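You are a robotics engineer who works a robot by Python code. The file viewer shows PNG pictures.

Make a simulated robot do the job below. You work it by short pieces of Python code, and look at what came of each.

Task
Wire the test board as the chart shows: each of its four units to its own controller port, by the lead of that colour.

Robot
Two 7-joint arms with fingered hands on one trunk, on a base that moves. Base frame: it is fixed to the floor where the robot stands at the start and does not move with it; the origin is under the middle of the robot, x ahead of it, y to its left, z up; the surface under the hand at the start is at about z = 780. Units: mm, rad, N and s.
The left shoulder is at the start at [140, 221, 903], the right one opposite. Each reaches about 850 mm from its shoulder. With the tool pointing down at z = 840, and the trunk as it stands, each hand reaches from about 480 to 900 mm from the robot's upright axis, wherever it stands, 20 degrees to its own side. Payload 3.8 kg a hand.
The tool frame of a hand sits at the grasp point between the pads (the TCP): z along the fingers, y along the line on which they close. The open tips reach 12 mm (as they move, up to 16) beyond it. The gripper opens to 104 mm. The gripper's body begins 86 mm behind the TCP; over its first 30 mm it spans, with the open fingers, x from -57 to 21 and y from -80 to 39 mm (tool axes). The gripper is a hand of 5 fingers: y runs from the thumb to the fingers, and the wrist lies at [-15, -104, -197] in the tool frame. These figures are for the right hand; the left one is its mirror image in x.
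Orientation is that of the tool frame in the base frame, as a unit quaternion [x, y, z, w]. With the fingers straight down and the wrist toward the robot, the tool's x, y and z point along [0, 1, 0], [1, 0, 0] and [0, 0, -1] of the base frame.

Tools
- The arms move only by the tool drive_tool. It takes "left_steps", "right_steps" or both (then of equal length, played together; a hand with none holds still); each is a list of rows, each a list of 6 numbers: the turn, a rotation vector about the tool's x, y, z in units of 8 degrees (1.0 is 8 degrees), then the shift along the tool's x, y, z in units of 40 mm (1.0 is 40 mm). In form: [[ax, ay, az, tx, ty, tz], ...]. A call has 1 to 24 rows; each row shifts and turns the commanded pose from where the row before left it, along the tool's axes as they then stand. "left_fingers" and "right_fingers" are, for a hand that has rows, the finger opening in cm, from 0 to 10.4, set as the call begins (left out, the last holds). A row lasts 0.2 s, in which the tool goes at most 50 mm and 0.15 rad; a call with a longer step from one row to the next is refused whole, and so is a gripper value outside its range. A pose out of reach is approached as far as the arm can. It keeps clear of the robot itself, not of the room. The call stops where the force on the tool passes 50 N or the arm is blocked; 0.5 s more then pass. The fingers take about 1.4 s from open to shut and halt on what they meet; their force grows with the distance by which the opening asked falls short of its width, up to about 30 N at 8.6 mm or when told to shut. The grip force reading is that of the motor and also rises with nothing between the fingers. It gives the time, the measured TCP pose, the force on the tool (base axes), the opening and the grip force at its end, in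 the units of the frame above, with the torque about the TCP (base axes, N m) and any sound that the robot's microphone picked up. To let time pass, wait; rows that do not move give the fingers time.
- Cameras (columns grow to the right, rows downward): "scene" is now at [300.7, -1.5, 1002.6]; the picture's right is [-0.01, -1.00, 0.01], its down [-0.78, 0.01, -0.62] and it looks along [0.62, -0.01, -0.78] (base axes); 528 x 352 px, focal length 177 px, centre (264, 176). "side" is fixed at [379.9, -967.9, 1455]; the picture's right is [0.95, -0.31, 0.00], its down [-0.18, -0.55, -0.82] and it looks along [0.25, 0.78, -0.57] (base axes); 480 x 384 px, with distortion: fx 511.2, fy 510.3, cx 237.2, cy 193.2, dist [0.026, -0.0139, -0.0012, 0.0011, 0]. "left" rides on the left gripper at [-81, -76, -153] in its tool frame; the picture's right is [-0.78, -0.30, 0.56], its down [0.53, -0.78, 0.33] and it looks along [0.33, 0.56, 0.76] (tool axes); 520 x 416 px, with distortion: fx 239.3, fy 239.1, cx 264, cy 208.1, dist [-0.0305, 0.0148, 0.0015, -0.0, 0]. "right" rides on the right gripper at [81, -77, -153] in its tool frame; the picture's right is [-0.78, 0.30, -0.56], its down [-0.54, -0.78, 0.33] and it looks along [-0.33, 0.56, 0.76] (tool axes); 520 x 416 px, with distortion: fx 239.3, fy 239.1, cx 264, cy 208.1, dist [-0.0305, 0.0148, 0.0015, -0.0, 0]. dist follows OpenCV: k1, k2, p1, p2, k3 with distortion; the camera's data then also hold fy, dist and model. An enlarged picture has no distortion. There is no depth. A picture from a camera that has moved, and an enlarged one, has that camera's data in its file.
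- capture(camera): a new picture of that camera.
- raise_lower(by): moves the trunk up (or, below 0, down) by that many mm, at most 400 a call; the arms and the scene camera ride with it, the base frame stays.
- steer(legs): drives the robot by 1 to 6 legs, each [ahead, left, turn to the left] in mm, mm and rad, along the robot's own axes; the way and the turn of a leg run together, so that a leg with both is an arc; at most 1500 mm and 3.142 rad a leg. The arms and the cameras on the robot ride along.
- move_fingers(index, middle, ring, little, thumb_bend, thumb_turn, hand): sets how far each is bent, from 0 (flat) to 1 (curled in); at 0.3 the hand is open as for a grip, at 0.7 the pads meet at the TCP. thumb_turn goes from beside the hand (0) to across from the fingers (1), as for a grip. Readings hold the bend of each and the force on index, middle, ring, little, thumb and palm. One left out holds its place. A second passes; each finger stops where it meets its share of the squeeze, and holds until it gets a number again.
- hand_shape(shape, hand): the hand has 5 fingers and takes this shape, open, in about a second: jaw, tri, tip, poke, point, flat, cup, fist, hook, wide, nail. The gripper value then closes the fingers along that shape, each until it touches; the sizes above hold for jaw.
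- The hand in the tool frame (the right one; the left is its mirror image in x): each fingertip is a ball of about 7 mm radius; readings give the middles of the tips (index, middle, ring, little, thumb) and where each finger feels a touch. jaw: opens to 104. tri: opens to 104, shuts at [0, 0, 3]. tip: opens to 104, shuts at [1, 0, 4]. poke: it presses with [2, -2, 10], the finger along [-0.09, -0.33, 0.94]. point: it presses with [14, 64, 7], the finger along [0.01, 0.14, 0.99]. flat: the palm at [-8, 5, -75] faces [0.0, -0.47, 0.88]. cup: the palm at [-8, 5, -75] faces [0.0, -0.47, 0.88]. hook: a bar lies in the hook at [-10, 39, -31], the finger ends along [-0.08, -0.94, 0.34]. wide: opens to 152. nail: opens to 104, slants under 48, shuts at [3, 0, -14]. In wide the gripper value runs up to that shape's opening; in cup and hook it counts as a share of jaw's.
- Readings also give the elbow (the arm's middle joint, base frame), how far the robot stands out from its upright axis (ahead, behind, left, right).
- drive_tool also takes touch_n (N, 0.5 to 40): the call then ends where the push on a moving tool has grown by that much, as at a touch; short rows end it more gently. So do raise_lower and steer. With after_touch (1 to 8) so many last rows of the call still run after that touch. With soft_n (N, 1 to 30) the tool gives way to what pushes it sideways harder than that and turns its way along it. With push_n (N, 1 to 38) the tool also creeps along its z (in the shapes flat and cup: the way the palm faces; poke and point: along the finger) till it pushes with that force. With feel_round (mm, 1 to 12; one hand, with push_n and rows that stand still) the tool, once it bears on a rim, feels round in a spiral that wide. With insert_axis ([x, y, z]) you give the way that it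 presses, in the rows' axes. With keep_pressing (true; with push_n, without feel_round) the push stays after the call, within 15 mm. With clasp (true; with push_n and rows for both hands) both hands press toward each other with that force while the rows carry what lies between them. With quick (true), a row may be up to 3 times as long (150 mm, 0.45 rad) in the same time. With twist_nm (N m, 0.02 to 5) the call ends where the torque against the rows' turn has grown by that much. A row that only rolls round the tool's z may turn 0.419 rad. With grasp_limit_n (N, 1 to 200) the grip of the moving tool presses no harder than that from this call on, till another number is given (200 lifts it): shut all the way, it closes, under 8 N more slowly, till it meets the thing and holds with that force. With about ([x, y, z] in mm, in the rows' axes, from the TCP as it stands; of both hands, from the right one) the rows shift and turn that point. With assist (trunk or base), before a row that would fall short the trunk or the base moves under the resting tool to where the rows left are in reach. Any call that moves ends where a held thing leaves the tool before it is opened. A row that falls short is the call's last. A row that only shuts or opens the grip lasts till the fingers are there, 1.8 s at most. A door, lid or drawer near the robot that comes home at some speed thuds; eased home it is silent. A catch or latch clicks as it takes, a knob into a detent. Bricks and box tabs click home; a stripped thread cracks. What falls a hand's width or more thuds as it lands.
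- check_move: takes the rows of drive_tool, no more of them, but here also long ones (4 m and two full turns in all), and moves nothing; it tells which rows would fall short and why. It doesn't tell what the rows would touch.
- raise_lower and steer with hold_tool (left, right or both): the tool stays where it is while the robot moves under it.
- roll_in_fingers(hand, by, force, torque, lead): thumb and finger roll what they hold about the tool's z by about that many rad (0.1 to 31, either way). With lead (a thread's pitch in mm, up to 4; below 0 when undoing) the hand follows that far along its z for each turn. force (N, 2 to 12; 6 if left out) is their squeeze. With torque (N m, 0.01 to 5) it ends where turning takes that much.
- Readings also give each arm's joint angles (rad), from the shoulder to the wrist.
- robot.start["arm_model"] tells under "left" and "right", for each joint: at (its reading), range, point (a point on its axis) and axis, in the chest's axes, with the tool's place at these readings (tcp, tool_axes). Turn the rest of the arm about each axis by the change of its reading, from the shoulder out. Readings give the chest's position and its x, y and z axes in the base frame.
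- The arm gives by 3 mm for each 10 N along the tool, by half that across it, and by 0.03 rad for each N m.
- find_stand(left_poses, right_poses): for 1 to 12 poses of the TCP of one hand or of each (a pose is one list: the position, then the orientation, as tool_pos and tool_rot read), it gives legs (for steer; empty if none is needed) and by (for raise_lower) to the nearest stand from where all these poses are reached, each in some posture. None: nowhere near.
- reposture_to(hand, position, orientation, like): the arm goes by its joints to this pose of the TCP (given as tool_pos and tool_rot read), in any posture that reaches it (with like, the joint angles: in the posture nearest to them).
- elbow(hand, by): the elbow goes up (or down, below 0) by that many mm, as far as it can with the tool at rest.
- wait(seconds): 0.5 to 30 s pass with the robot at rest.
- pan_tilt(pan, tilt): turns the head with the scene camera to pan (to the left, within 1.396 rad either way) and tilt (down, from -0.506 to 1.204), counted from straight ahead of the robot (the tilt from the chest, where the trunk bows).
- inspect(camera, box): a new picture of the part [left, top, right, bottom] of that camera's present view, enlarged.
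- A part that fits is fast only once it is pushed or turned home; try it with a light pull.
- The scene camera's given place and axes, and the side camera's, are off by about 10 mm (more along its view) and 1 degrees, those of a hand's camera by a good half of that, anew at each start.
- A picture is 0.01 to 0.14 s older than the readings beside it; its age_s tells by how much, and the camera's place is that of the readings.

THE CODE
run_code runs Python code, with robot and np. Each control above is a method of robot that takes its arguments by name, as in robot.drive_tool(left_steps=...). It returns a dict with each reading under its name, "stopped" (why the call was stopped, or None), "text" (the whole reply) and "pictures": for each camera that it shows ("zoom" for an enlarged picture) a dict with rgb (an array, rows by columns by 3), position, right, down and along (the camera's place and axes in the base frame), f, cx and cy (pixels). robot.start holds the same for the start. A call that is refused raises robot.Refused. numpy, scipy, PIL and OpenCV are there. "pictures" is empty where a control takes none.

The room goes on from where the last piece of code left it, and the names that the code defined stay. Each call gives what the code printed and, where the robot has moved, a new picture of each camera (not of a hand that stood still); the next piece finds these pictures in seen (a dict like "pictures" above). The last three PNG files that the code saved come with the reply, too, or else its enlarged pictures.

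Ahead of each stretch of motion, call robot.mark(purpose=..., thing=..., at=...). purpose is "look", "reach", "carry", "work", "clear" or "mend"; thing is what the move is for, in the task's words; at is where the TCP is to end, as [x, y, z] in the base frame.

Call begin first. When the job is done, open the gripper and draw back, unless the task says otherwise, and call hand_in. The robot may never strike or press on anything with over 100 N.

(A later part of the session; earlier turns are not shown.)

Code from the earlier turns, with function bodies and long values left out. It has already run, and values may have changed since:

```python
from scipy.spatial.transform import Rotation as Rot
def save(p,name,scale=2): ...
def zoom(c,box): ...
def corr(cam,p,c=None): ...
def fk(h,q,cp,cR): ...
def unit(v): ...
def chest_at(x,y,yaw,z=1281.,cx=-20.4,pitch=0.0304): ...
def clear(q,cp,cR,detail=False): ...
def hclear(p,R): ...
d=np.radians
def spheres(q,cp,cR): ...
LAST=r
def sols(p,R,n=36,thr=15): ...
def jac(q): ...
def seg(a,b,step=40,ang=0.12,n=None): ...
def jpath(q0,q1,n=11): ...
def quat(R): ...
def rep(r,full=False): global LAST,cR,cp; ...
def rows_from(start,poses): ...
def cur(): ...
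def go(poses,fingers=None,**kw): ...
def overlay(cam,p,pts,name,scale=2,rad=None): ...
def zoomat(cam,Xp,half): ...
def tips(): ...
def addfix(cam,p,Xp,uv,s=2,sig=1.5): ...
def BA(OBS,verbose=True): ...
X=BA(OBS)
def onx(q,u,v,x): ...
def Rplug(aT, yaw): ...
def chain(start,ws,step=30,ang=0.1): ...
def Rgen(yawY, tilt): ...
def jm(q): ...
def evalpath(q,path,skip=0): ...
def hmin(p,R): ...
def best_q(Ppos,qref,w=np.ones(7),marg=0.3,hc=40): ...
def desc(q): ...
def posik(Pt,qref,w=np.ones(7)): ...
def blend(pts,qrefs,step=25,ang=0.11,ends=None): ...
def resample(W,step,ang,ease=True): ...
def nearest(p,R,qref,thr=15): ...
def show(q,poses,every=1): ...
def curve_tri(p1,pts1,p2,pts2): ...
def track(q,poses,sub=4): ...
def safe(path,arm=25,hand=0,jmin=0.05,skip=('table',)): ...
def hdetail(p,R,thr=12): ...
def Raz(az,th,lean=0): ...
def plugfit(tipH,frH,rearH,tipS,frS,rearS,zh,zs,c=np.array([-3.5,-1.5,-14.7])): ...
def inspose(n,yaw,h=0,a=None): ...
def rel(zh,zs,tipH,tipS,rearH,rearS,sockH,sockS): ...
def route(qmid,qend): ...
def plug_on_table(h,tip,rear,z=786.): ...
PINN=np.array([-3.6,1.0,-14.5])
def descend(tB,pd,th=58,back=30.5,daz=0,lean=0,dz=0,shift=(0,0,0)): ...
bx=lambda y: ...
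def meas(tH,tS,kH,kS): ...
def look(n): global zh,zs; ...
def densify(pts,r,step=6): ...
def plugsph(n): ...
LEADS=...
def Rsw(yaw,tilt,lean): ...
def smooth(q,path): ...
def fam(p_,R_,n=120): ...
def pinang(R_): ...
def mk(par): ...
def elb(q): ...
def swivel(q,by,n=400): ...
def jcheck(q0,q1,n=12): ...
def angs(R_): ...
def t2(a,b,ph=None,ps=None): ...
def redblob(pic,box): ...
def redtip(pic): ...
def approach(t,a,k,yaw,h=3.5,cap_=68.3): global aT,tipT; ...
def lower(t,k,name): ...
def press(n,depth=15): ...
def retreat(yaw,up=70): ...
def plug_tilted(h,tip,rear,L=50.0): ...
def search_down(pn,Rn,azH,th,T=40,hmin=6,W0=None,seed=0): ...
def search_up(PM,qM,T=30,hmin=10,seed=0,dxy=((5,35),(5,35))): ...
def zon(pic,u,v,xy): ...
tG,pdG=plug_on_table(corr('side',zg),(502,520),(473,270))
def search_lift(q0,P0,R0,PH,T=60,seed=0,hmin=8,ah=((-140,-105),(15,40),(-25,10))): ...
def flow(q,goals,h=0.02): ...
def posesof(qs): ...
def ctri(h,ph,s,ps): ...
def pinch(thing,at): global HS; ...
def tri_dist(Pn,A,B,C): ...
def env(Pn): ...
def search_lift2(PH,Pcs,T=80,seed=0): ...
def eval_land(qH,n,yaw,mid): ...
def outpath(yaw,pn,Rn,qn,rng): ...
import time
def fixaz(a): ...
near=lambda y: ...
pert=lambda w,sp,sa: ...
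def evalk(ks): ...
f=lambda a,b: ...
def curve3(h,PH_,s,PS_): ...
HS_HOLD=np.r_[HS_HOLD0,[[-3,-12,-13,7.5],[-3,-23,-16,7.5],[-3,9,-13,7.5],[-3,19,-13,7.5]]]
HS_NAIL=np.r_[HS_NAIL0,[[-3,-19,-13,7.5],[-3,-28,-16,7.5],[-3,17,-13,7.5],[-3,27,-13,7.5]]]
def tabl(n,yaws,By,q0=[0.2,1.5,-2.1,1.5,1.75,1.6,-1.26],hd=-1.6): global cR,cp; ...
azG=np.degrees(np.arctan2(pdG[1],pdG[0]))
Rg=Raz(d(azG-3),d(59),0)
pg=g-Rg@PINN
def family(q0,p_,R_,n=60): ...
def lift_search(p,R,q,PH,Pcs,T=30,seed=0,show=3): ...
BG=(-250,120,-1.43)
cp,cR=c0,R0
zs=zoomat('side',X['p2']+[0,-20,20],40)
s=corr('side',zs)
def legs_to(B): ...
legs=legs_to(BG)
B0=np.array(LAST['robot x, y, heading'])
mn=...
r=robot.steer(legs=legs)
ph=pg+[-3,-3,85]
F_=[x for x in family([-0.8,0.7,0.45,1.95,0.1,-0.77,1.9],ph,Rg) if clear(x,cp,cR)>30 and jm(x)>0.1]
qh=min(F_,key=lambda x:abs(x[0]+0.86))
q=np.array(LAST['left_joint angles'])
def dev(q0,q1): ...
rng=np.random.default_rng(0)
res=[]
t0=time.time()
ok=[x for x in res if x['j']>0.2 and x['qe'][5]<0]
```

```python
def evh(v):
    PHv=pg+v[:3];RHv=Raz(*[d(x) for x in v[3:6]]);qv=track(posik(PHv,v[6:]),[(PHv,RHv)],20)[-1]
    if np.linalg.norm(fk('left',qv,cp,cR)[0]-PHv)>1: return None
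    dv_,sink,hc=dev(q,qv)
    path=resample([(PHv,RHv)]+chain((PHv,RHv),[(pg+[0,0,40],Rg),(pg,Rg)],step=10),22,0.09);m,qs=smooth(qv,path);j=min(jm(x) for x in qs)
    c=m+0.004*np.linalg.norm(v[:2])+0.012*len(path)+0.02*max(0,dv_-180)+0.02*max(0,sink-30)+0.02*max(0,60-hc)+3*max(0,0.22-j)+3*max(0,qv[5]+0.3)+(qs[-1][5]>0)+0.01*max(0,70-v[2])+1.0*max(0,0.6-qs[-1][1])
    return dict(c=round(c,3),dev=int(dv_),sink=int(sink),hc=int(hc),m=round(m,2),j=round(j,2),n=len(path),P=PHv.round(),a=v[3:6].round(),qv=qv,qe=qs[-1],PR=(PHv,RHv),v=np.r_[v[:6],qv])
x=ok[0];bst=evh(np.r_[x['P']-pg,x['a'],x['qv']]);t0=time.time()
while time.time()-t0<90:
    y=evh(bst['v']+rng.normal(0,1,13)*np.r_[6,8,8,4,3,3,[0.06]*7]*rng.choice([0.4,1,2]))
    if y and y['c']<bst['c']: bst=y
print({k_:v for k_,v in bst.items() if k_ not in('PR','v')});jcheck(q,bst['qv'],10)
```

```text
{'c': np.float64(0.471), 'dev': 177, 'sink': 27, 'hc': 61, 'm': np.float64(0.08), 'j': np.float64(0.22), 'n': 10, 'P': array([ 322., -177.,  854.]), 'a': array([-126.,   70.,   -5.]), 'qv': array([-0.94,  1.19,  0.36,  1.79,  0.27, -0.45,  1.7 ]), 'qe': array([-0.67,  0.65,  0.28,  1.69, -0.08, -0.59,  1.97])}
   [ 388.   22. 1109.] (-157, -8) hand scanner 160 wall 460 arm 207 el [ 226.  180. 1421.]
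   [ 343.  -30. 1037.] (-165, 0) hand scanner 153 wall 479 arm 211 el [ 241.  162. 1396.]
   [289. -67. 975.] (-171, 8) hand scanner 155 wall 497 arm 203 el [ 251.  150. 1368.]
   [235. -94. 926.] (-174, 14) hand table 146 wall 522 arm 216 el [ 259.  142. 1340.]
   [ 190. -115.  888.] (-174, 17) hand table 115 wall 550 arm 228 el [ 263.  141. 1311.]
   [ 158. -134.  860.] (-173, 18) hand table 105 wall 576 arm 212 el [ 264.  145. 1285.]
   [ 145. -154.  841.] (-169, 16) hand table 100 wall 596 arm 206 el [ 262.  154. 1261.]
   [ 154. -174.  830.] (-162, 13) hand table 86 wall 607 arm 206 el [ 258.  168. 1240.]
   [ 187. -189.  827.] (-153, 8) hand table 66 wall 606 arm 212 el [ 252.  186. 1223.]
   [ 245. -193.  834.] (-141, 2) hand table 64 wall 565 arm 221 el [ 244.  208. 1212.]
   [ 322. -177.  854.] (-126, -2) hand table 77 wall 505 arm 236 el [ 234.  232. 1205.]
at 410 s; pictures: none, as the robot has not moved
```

```python
PHv,RHv=bst['PR']
robot.mark(purpose='reach',thing="green lead's near plug",at=[float(v) for v in pg])
r=robot.reposture_to(hand='left',position=[float(v) for v in PHv],orientation=[float(v) for v in Rot.from_matrix(RHv).as_quat()],like=[float(v) for v in bst['qv']]);rep(r)
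zs=zoomat('side',tG-pdG*25,25);save(zs,'/tmp/a.png')
```

```text
t 414.5 stop None | p [ 321.5 -176.5  854.4] F [0.3, -0.2, 1.1] w 24.4 g 0.0 ff [0.0, 0.0, 0.0, 0.0, 0.1, 0.0]
   q [-0.89  1.12  0.36  1.8   0.32 -0.47  1.59] el [228.8, 236.7, 1190.1] table 233 hand table 78 chest [-252.1  137.9 1285.1]
at 415 s; pictures: scene, left, side, a.png
```

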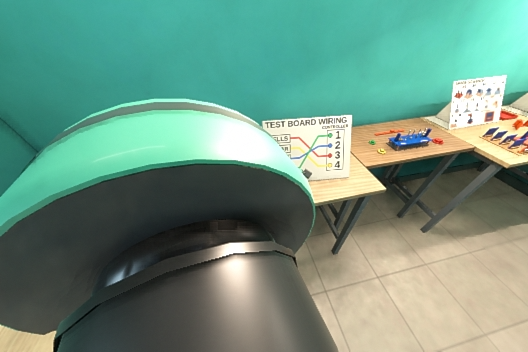

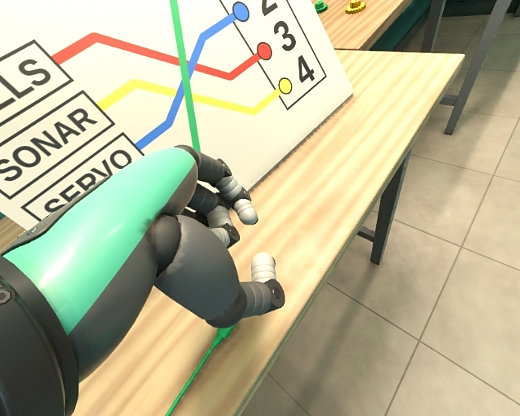

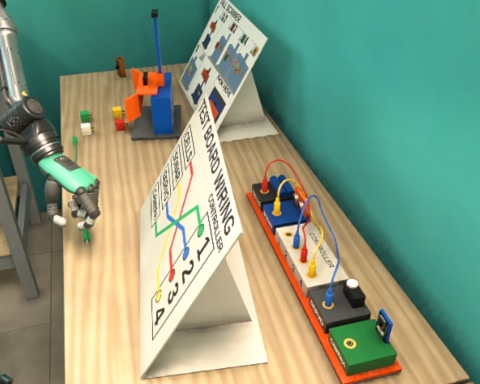

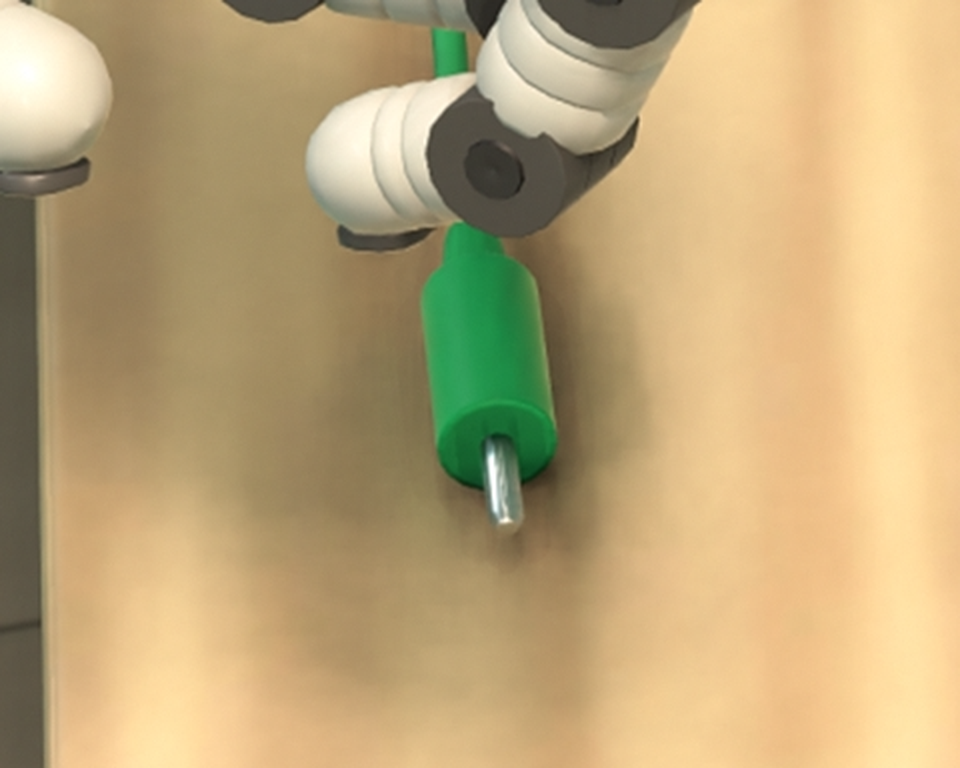

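```python
plug_on_table(corr('side',zs),(506,521),(472,232))
path=resample([cur()]+chain(cur(),[(pg+[0,0,40],Rg)],step=10),20,0.09);safe(path,arm=30,hand=20)
r=go(path)
zb=zoomat('left',tG-pdG*25,45);save(zb,'/tmp/a.png');zs=zoomat('side',tG-pdG*25+[0,0,15],30);save(zs,'/tmp/b.png')
```

```text
tip [ 339.3  -138.53  786.  ] len 49.2 az -90.7
check: rows 9 arm 175 hand 69 jm 0.31 err 0.0 q_end [-0.75  0.62  0.41  1.83  0.03 -0.67  1.84]
t 416.8 stop None | p [ 338.1 -113.2  816.4] F [0.7, -0.5, 0.2] w 24.4 g 0.2 ff [0.0, 0.0, 0.0, 0.0, 0.0, 0.0]
   q [-0.76  0.63  0.4   1.84  0.02 -0.67  1.87] el [134.8, 295.8, 1103.8] self 176 hand table 41 chest [-251.5  138.  1286.4]
    {"left joints allow a turn about the tool's z of": [5.76, -2.618]}
at 417 s; pictures: scene, left, side, a.png, b.png
```

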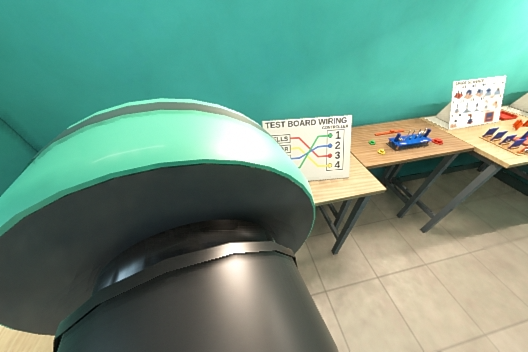

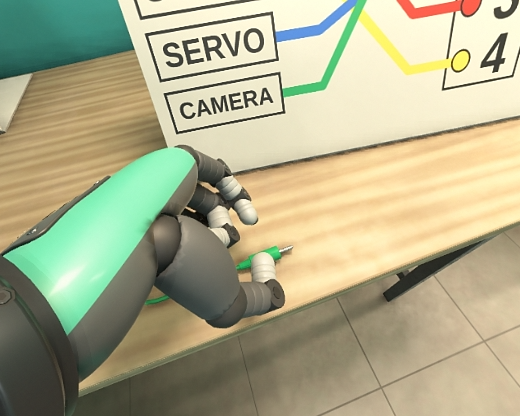

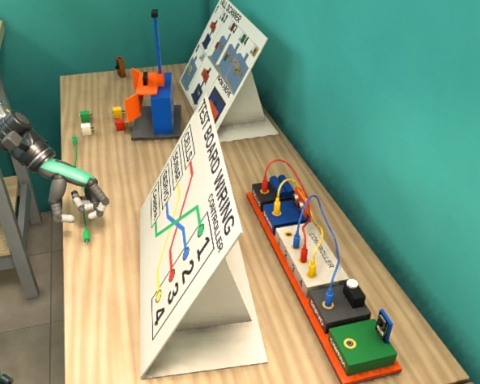

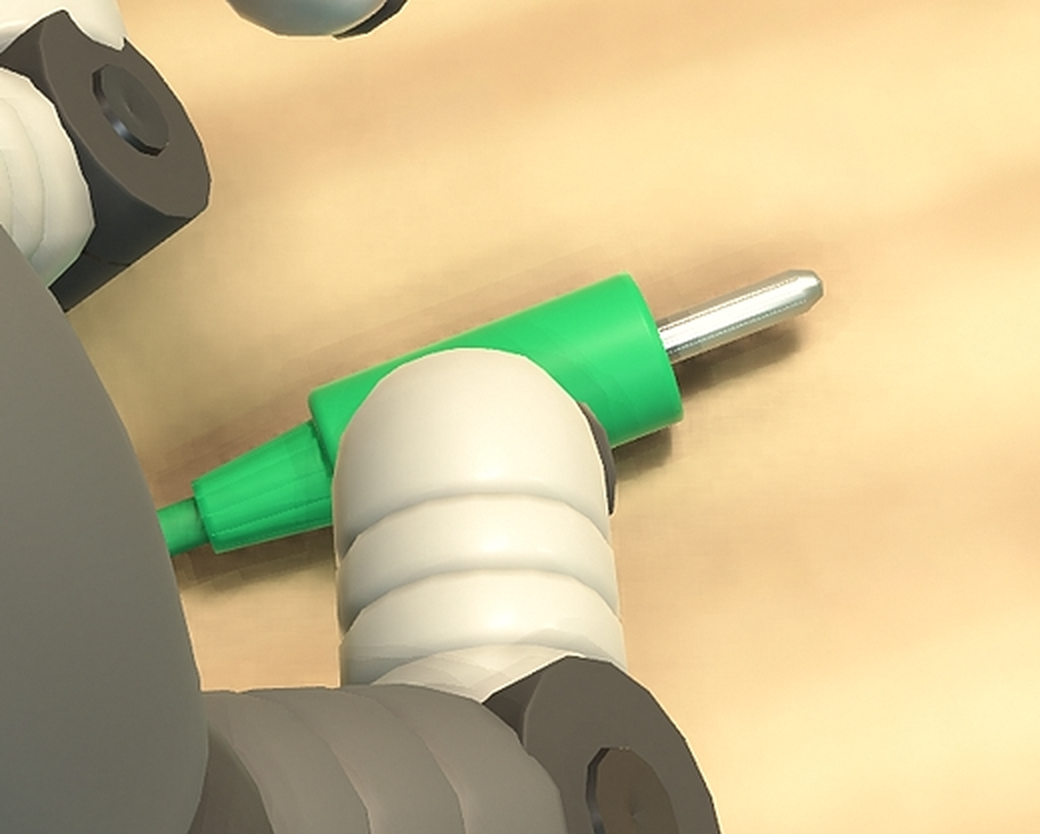

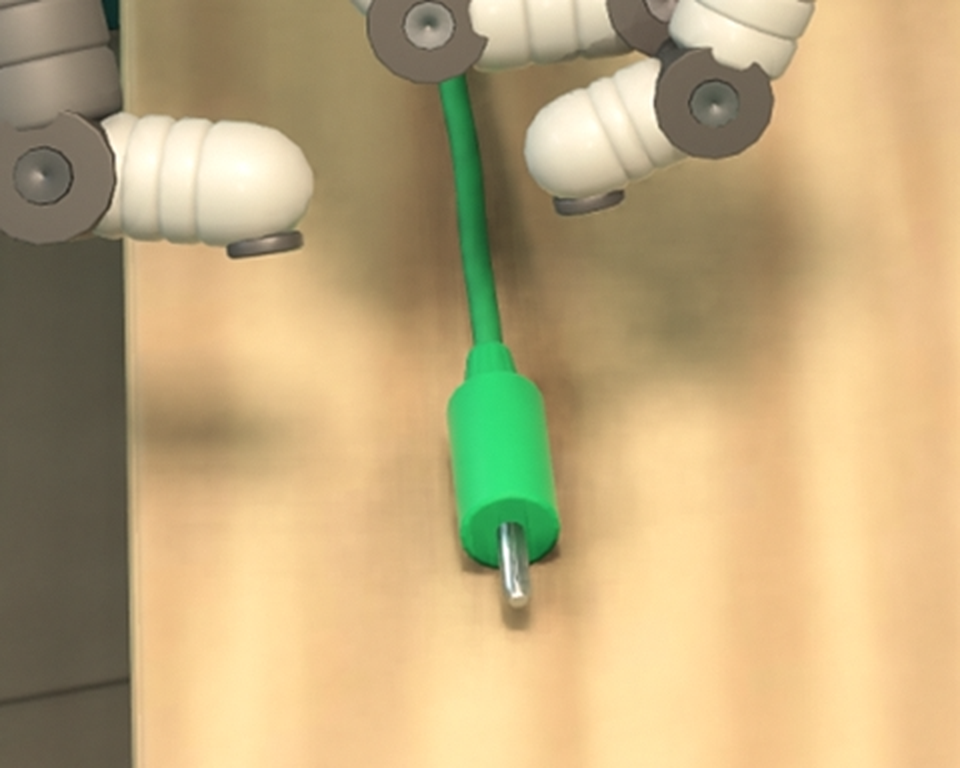

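```python
p,R=cur();print('cam in tool',R.T@(np.array(zb['position'])-p))
tG3,pdG3=plug_on_table(corr('left',zb),(823,284),(205,517))
assert np.linalg.norm(tG3-tG)<5
path=descend(tG3,pdG3,th=59,back=30.2,daz=-3);print(path[-1][0])
r=go(path,touch_n=3)
save(zoom('left',[200,150,360,290]),'/tmp/a.png')
```

```text
cam in tool [ -81.32  -76.79 -154.06]
tip [ 340.27 -139.98  786.  ] len 49.6 az -90.8
[ 339.41 -114.09  771.72]
t 419.6 stop stopped in row 9 (left hand): the force on the tool changed by as much as was asked; the commanded pose now lies on the row's line, as far along as the tool got | p [ 339.3 -115.4  774.5] F [0.1, 0.8, 0.9] w 24.0 g 0.1 ff [0.5, 0.0, 0.1, 0.0, 0.5, 0.0]
   q [-0.64  0.58  0.32  1.68 -0.05 -0.59  1.86] el [123.6, 274.0, 1080.9] table 155 hand table -1 chest [-251.4  138.  1286.4]
    {"left joints allow a turn about the tool's z of": [5.76, -3.316], 'stopped in row 9 (left hand)': "the force on the tool changed by as much as was asked; the commanded pose now lies on the row's line, as far along as the tool got"}
at 420 s; pictures: scene, left, side, a.png
```

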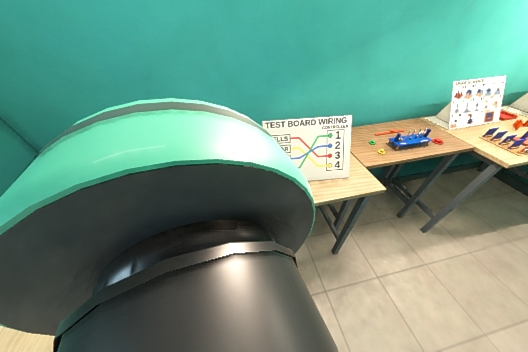

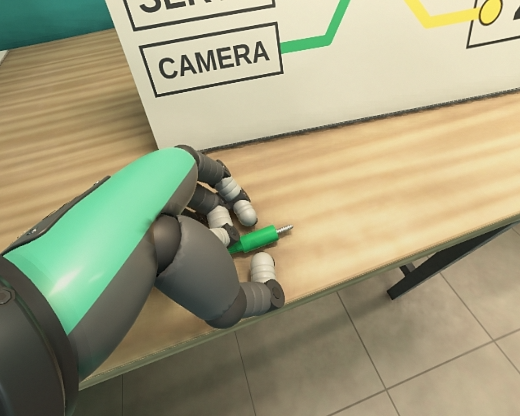

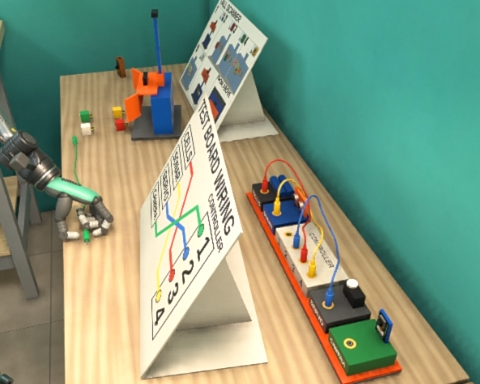

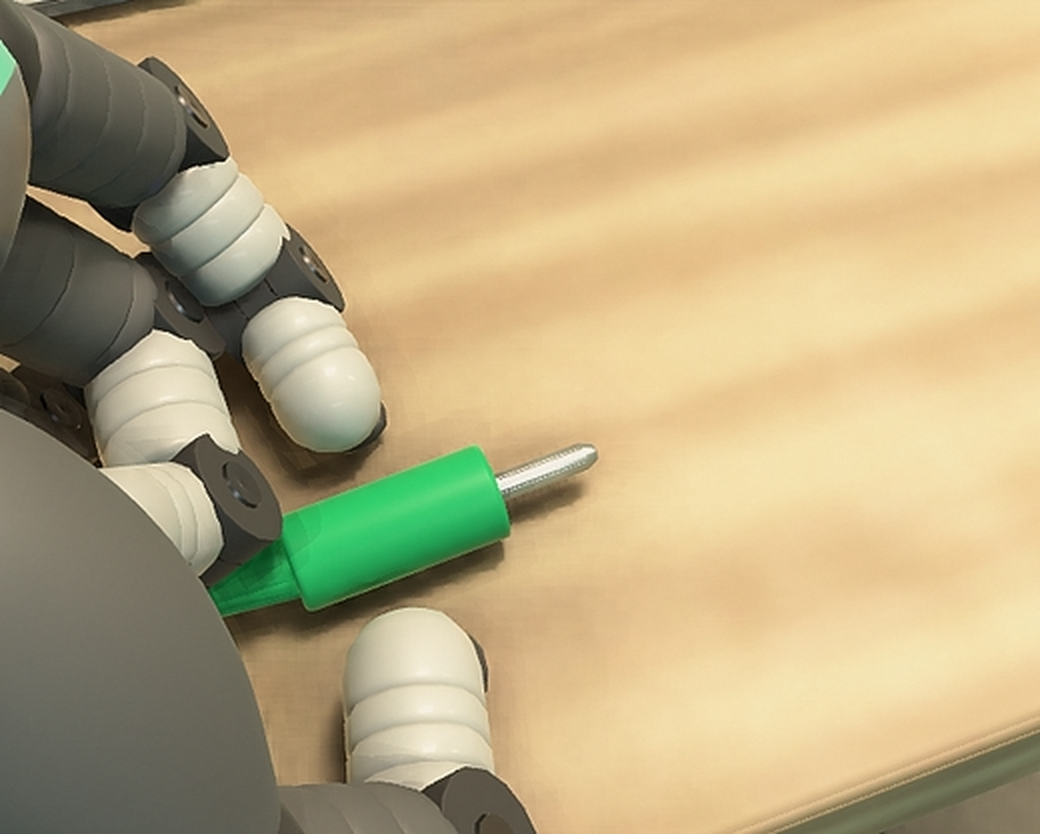

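```python
pinch("green lead's first plug to CAMERA",[float(v) for v in inspose('CAMERA',-42,25)[0]])
```

```text
t 421.7 stop None | p [ 339.2 -114.4  774.4] F [0.5, -0.2, 3.5] w 6.6 g 7.8 ff [8.2, 0.2, 0.1, 0.0, 7.3, 0.0]
   q [-0.64  0.57  0.32  1.68 -0.06 -0.58  1.86] el [121.2, 276.1, 1077.7] table 154 hand table -1 chest [-251.8  138.2 1286.4]
    {"left joints allow a turn about the tool's z of": [5.76, -3.142]}
t 423.3 stop None | p [ 339.4 -115.4  796.5] F [0.6, -0.3, -1.2] w 5.8 g 3.5 ff [4.0, 0.0, 0.0, 0.0, 4.0, 0.0]
   q [-0.69  0.6   0.36  1.76 -0.01 -0.63  1.84] el [128.3, 285.7, 1091.3] self 169 hand table 21 chest [-251.4  138.  1286.4]
    {"left joints allow a turn about the tool's z of": [5.76, -3.491]}
at 423 s; pictures: scene, left, side, c.png, a.png
```

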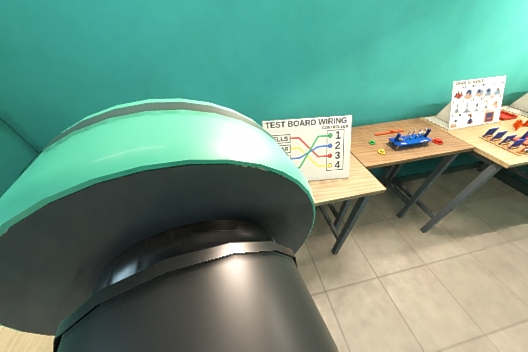

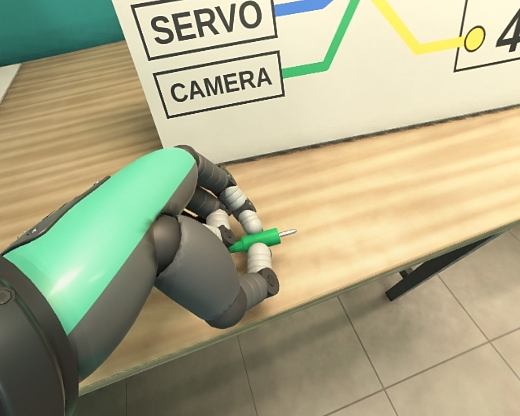

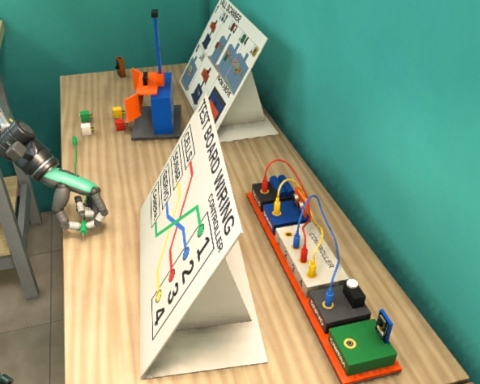

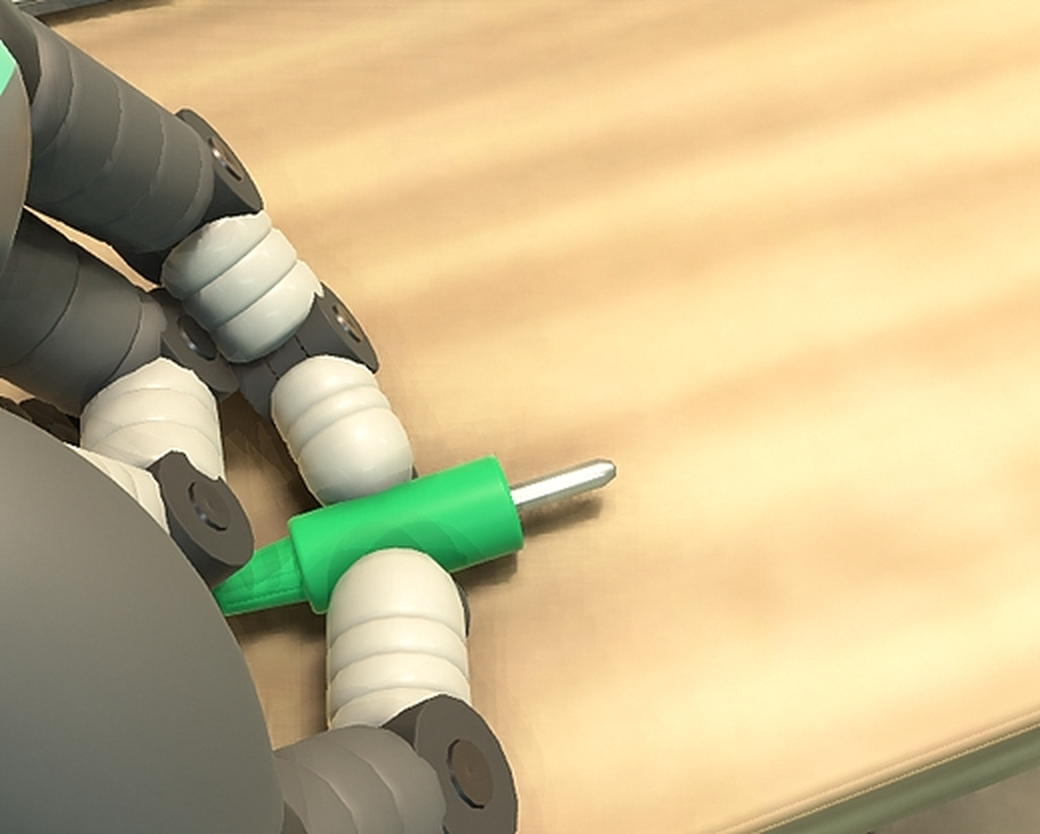

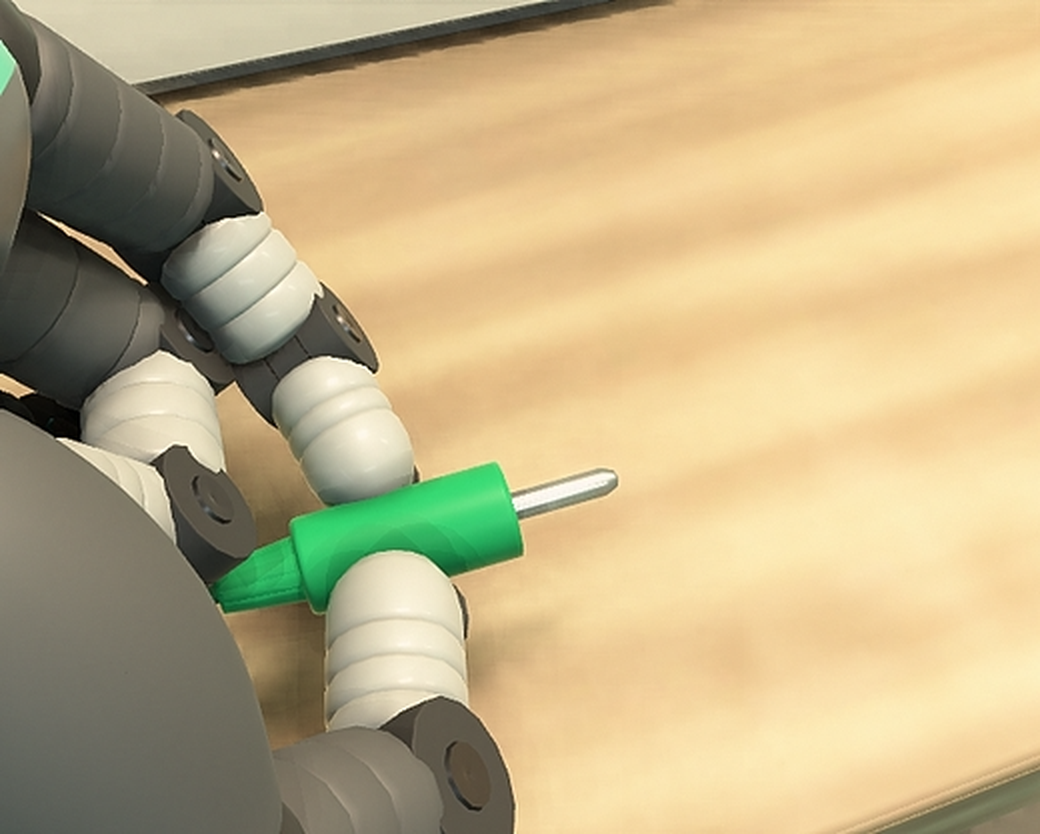

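```python
p,R=cur();q=np.array(LAST['left_joint angles']);cpN,cRN=cp.copy(),cR.copy()
Pcs=[([345,-270,930],[-0.1,1.75,-0.85,1.55,0.7,0,2.1]),([350,-230,925],[-0.4,1.6,-0.55,1.7,0.6,0,2.1]),([350,-260,900],[-0.4,1.2,-0.3,1.5,0.5,0,1.9]),([350,-250,950],[-0.4,1.4,-0.4,1.6,0.5,0,2.1])]
good,res=lift_search(p,R,q,np.array([335,-320,1236.]),Pcs,T=100,show=10)
```

```text
head [ 342. -272.  929.] (-121, 45, 8) [ 0.    1.62 -0.67  1.54  0.75 -0.    2.05] 1
  head [ 337. -238.  917.] (-130, 60, 4) [-0.28  1.8  -0.51  1.62  0.76 -0.02  1.91] 2
  head [ 344. -261.  894.] (-131, 55, -3) [-0.42  1.5  -0.22  1.5   0.62 -0.02  1.75] 3
  head [ 336. -258.  941.] (-135, 62, -1) [-0.25  1.81 -0.49  1.63  0.69 -0.02  1.88] 4
   674 327
   {'i': np.int64(2), 'm': np.float64(0.14), 'j': np.float64(0.28), 'n': 27, 'am': array([-136.,   22.,   19.]), 'aH': array([-140.,   27.,    2.]), 'q': array([-0.19,  2.29, -0.57,  1.44,  0.9 ,  0.78,  2.54])}
   {'i': np.int64(2), 'm': np.float64(0.14), 'j': np.float64(0.13), 'n': 27, 'am': array([-137.,   36.,   14.]), 'aH': array([-134.,   29.,   15.]), 'q': array([-0.26,  2.43, -0.61,  1.44,  0.85,  0.78,  2.86])}
   {'i': np.int64(2), 'm': np.float64(0.14), 'j': np.float64(0.28), 'n': 27, 'am': array([-145.,   45.,   10.]), 'aH': array([-146.,   35.,   -3.]), 'q': array([-0.22,  2.29, -0.53,  1.38,  0.79,  0.81,  2.46])}
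   {'i': np.int64(2), 'm': np.float64(0.14), 'j': np.float64(0.23), 'n': 27, 'am': array([-144.,   30.,    1.]), 'aH': array([-150.,   37.,    1.]), 'q': array([-0.34,  2.33, -0.51,  1.26,  0.74,  0.95,  2.57])}
   {'i': np.int64(2), 'm': np.float64(0.14), 'j': np.float64(0.19), 'n': 27, 'am': array([-138.,   38.,    2.]), 'aH': array([-131.,   28.,    9.]), 'q': array([-0.13,  2.38, -0.61,  1.56,  0.91,  0.62,  2.7 ])}
   {'i': np.int64(2), 'm': np.float64(0.14), 'j': np.float64(0.29), 'n': 28, 'am': array([-142.,   33.,   -6.]), 'aH': array([-139.,   22.,    5.]), 'q': array([-0.2 ,  2.27, -0.58,  1.44,  0.94,  0.8 ,  2.58])}
   {'i': np.int64(2), 'm': np.float64(0.14), 'j': np.float64(0.19), 'n': 28, 'am': array([-132.,   37.,   12.]), 'aH': array([-132.,   28.,    6.]), 'q': array([-0.14,  2.38, -0.63,  1.57,  1.  ,  0.63,  2.56])}
   {'i': np.int64(2), 'm': np.float64(0.14), 'j': np.float64(0.16), 'n': 28, 'am': array([-124.,   44.,   14.]), 'aH': array([-129.,   29.,    6.]), 'q': array([-0.13,  2.41, -0.64,  1.6 ,  1.04,  0.59,  2.56])}
   {'i': np.int64(2), 'm': np.float64(0.14), 'j': np.float64(0.23), 'n': 28, 'am': array([-148.,   41.,  -18.]), 'aH': array([-142.,   36.,   -4.]), 'q': array([ 0.09,  2.08, -0.49,  1.48,  0.26,  0.56,  2.77])}
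   {'i': np.int64(2), 'm': np.float64(0.14), 'j': np.float64(0.28), 'n': 28, 'am': array([-129.,   23.,    9.]), 'aH': array([-138.,   29.,   -0.]), 'q': array([-0.13,  2.29, -0.59,  1.5 ,  0.91,  0.7 ,  2.47])}
at 423 s; pictures: none, as the robot has not moved
```

```python
cp,cR=chest_at(109,-250,-1.6,z=1285);HS=HS_NAIL
LEADS['green']=np.r_[plugsph('CAMERA'),densify([[695,-537,857],[702,-539,873],[725,-543,880],[765,-555,872],[805,-585,845],[815,-630,810]],2)]
for tx,ty in ((665,-725),(665,-745),(680,-760),(645,-735),(690,-775)):
  row=[]
  for az in (-105,-120,-135,-150):
    pd_=np.array([np.cos(d(az)),np.sin(d(az)),0]);Rn=Raz(d(az-3),d(59),0);g=np.array([tx,ty,790.])-pd_*30.7;pn=g-Rn@PINN
    qq=track(posik(pn,np.array([0.86,1.1,-1.88,0.75,0.7,0.41,1.86])),[(pn,Rn)],30)[-1];hh=hclear(pn,Rn)
    row.append((az,int(np.linalg.norm(fk('left',qq,cp,cR)[0]-pn)),float(round(qq[3],2)),float(round(qq[5],2)),int(clear(qq,cp,cR)),hh['parts'],hh['green']))
  print(tx,ty,row)
HS=HS_HOLD;del LEADS['green']
for i in (0,2,5,9):
    qH=good[i]['q'];P2,R2=fk('left',qH,cp,cR)[:2]
    print(i,P2.round(),angs(R2),eval_land(qH,'CAMERA',-42,[np.array(x,float) for x in [(655,-700,1130),(715,-625,1040),(735,-570,955)]]))
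cp,cR=cpN.copy(),cRN.copy()
```

```text
665 -725 [(-105, 8, 1.28, 0.52, 41, 65, 42), (-120, 0, 1.2, 0.24, 57, 36, 16), (-135, 0, 0.98, 0.21, 63, 12, 8), (-150, 0, 0.58, 0.6, 40, 14, 12)]
665 -745 [(-105, 0, 1.26, -0.58, -36, 75, 55), (-120, 0, 1.13, -0.3, -19, 44, 32), (-135, 0, 0.89, 0.22, 60, 26, 18), (-150, 0, 0.36, 0.67, 17, 30, 21)]
680 -760 [(-105, 0, 1.15, -0.52, -30, 70, 58), (-120, 0, 1.0, -0.2, 5, 43, 35), (-135, 0, 0.71, 0.3, 48, 33, 23), (-150, 11, 0.24, 0.69, 6, 37, 30)]
645 -735 [(-105, 10, 1.31, 0.56, 30, 82, 63), (-120, 0, 1.24, -0.39, -28, 56, 35), (-135, 0, 1.04, 0.14, 64, 31, 21), (-150, 0, 0.7, 0.51, 50, 24, 16)]
690 -775 [(-105, 0, 1.05, -0.47, -22, 72, 66), (-120, 0, 0.88, -0.11, 22, 49, 40), (-135, 0, 0.48, 0.4, 28, 38, 31), (-150, 22, 0.33, 0.64, 6, 47, 39)]
0 [ 616. -776. 1233.] (-149, 27, 3) ({'jm': np.float64(0.39), 'arm': 39, 'hand': 22, 'err': np.float64(0.0), 'q': array([ 0.55,  1.68, -1.87,  1.71,  1.76,  1.05, -1.41])}, 39)
2 [ 616. -776. 1233.] (-156, 35, -3) ({'jm': np.float64(0.39), 'arm': 39, 'hand': 22, 'err': np.float64(0.0), 'q': array([ 0.62,  1.68, -1.93,  1.71,  1.75,  1.05, -1.41])}, 39)
5 [ 616. -776. 1233.] (-148, 22, 5) ({'jm': np.float64(0.41), 'arm': 39, 'hand': 22, 'err': np.float64(0.0), 'q': array([ 0.49,  1.68, -1.81,  1.71,  1.76,  1.06, -1.41])}, 39)
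9 [ 616. -776. 1233.] (-147, 29, 0) ({'jm': np.float64(0.39), 'arm': 39, 'hand': 22, 'err': np.float64(0.0), 'q': array([ 0.66,  1.69, -1.97,  1.71,  1.75,  1.04, -1.41])}, 39)
at 423 s; pictures: none, as the robot has not moved
```

```python
path=good[0]['path']
for st in (23,24,25,26,27):
    pa=resample([cur()]+path,st,st*0.0042)
    if len(pa)<=24: break
m,qs=smooth(q,pa);print(st,len(pa),m)
for w,x in list(zip(pa,qs[1:]))[::2]: print(w[0].round(),angs(w[1]),min(hclear(*w).items(),key=lambda kv:kv[1]),int(clear(x,cp,cR)),x)
safe(pa,arm=40,hand=20)
assert m<0.2 and qs[-1][5]>0.5
r=go(pa,fingers=0,grasp_limit_n=17)
save(zoom('left',[200,150,360,290]),'/tmp/a.png')
```

```text
25 24 0.16020814194267174
[ 336. -126.  798.] (-96, 58, 0) ('table', 22) 173 [-0.68  0.62  0.35  1.75  0.01 -0.61  1.83]
[ 323. -167.  808.] (-103, 56, 0) ('table', 31) 174 [-0.63  0.72  0.28  1.72  0.1  -0.52  1.79]
[ 309. -212.  824.] (-113, 53, 0) ('table', 45) 181 [-0.57  0.88  0.17  1.66  0.23 -0.4   1.74]
[ 309. -250.  853.] (-124, 53, -1) ('table', 73) 205 [-0.49  1.15  0.    1.58  0.43 -0.22  1.7 ]
[ 338. -261.  890.] (-131, 54, -3) ('chart', 76) 210 [-0.44  1.45 -0.17  1.51  0.61 -0.05  1.73]
[ 342. -270.  938.] (-131, 47, 3) ('chart', 86) 211 [-0.5   1.72 -0.27  1.49  0.81  0.19  1.93]
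[ 339. -279.  986.] (-132, 37, 9) ('chart', 99) 212 [-0.53  1.9  -0.35  1.45  0.88  0.44  2.19]
[ 337. -289. 1034.] (-134, 27, 16) ('chart', 115) 212 [-0.54  2.   -0.4   1.4   0.89  0.64  2.43]
[ 335. -298. 1083.] (-136, 22, 18) ('chart', 135) 224 [-0.47  2.06 -0.46  1.4   0.91  0.75  2.56]
[ 335. -305. 1132.] (-137, 23, 13) ('chart', 158) 237 [-0.34  2.14 -0.53  1.44  0.92  0.75  2.54]
[ 335. -312. 1181.] (-139, 25, 8) ('chart', 185) 232 [-0.26  2.21 -0.57  1.45  0.92  0.76  2.53]
[ 335. -318. 1225.] (-140, 26, 4) ('chart', 216) 227 [-0.2   2.27 -0.58  1.44  0.91  0.78  2.54]
check: rows 24 arm 173 hand 64 jm 0.28 err 0.0 q_end [-0.19  2.29 -0.58  1.44  0.91  0.78  2.54]
t 428.5 stop None | p [ 334.4 -323.  1235.7] F [0.1, 0.4, -0.3] w 4.4 g 7.9 ff [7.0, 0.0, 0.0, 0.1, 6.6, 0.0]
   q [-0.18  2.27 -0.56  1.43  0.87  0.77  2.56] el [212.0, 98.2, 1453.5] self 228 hand chart 225 chest [-252.3  138.8 1284.3]
    {"left joints allow a turn about the tool's z of": [1.222, -0.349]}
at 429 s; pictures: scene, left, side, a.png
```

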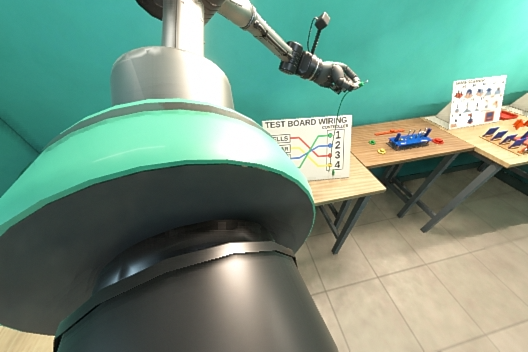

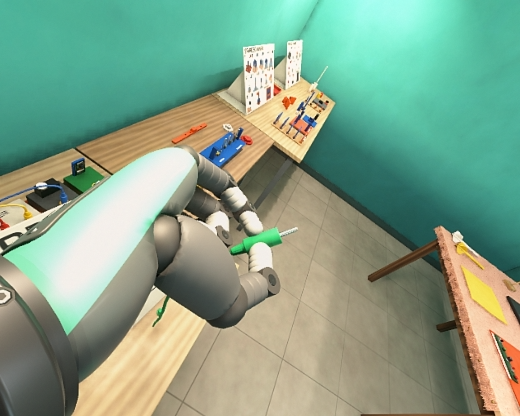

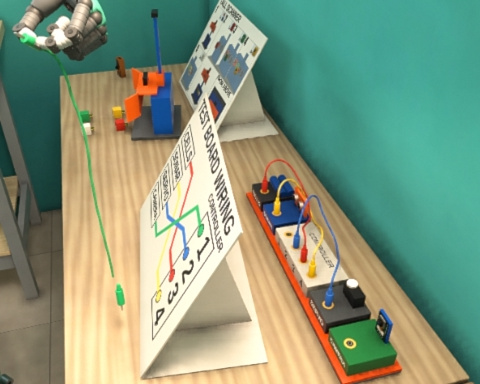

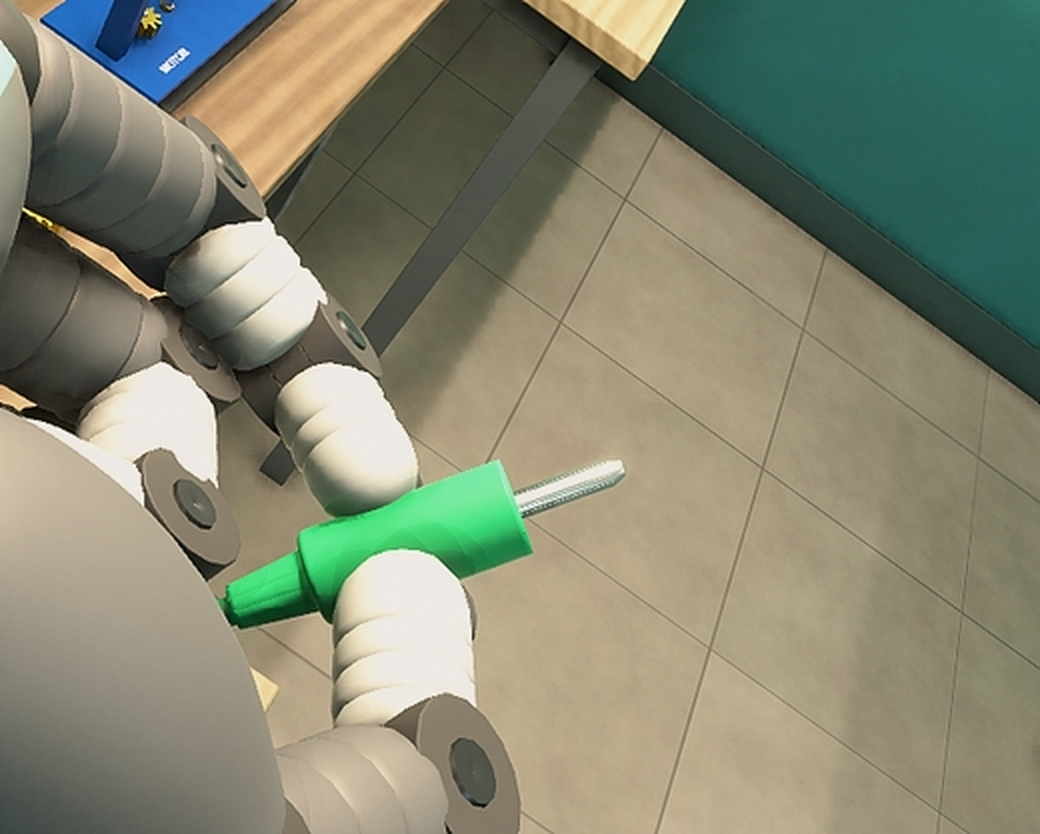

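```python
def leg(B0,B):
    turn=B[2]-B0[2];hm=B0[2]+turn/2;f2_=np.array([np.cos(hm),np.sin(hm)]);l2_=np.array([-f2_[1],f2_[0]]);dv=np.array(B[:2])-B0[:2]
    k_=1 if abs(turn)<1e-6 else (turn/2)/np.sin(turn/2)
    return [float(dv@f2_*k_),float(dv@l2_*k_),float(turn)]
B0=np.array(LAST['robot x, y, heading']);M_=np.array([-206,-110,-1.6]);B2=np.array([107.,-236,-1.6]);legs=[leg(B0,M_),leg(M_,B2)];print(legs)
q=np.array(LAST['left_joint angles']);mn=999
for B_ in list(np.linspace(B0,M_,5))+list(np.linspace(M_,B2,5)):
    c1,R1_=chest_at(*B_,z=cp[2]);c=clear(q,c1,R1_,True);k_=min(c,key=c.get);print(B_.round(2),k_,int(c[k_]),fk('left',q,c1,R1_)[0].round());mn=min(mn,c[k_])
assert mn>30
r=robot.steer(legs=legs);rep(r);print(LAST['robot x, y, heading'])
save(zoom('scene',[260,60,420,260]),'/tmp/a.png')
```

```text
[[231.7768507544793, 28.353648514983263, -0.16400000000000015], [116.80682350292625, 316.5456775619535, 0.0]]
[-246.5   119.7    -1.44] self 228 [ 339. -319. 1234.]
[-236.38   62.28   -1.48] self 228 [ 331. -400. 1234.]
[-226.25    4.85   -1.52] self 228 [ 322. -480. 1234.]
[-216.12  -52.57   -1.56] self 228 [ 311. -559. 1234.]
[-206.  -110.    -1.6] self 228 [ 300. -638. 1234.]
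[-206.  -110.    -1.6] self 228 [ 300. -638. 1234.]
[-127.75 -141.5    -1.6 ] self 228 [ 379. -669. 1234.]
[ -49.5 -173.    -1.6] self 228 [ 457. -701. 1234.]
[  28.75 -204.5    -1.6 ] wall 220 [ 535. -732. 1234.]
[ 107.  -236.    -1.6] wall 140 [ 613. -764. 1234.]
t 438.5 stop None | p [ 616.4 -768.4 1235.4] F [0.1, -1.2, -0.9] w 4.1 g 7.3 ff [6.5, 0.0, 0.2, 0.0, 6.3, 0.0]
   q [-0.18  2.27 -0.56  1.43  0.87  0.77  2.56] el [560.7, -334.8, 1453.6] wall 138 hand wall 102 chest [ 111.5 -220.  1285.6]
[105.4, -238.9, -1.601]
at 439 s; pictures: scene, right, left, side, a.png
```

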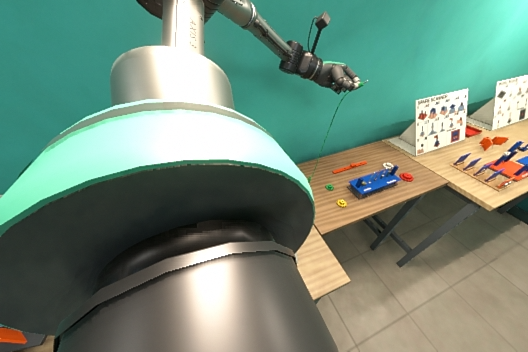

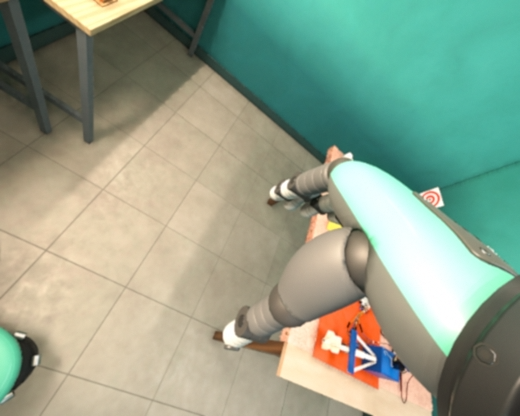

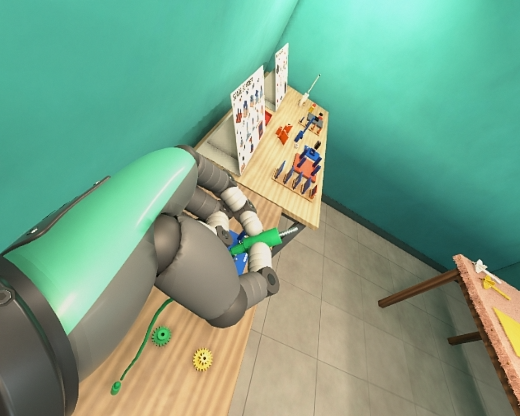

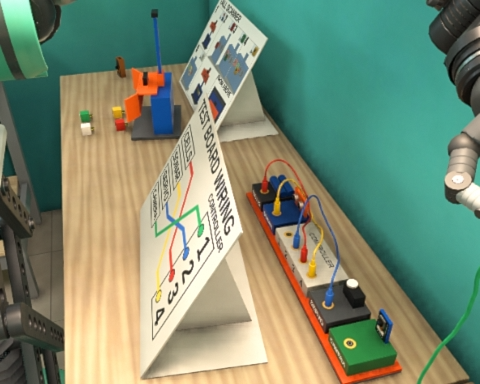

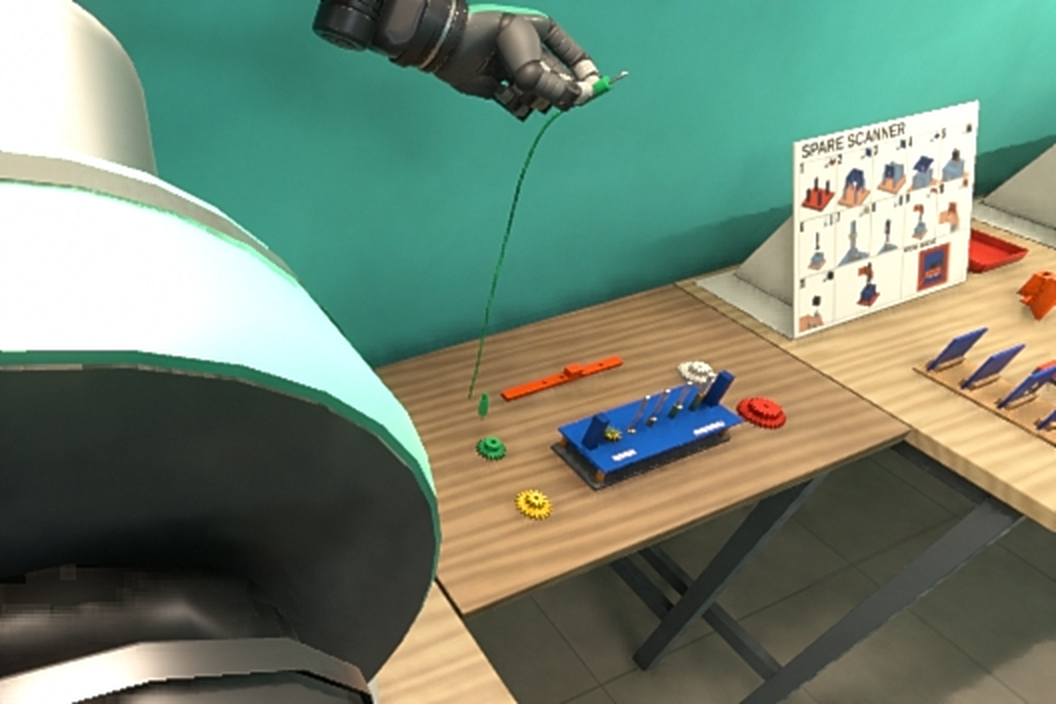

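```python
cpN,cRN=cp.copy(),cR.copy()
r=robot.wait(seconds=22);rep(r)
zsc=zoom('scene',[300,150,360,210]);save(zsc,'/tmp/a.png')
zl_=zoom('left',[90,310,190,390]);save(zl_,'/tmp/b.png')
```

```text
t 465.8 stop None | p [ 612.9 -766.3 1234.3] F [0.3, 0.1, -1.0] w 4.6 g 8.1 ff [7.3, 0.0, 0.0, 0.0, 6.9, 0.1]
   q [-0.18  2.27 -0.56  1.43  0.87  0.77  2.56] el [560.7, -334.8, 1453.6] wall 140 hand wall 106 chest [ 109.3 -218.9 1284.9]
at 466 s; pictures: scene, side, a.png, b.png
```

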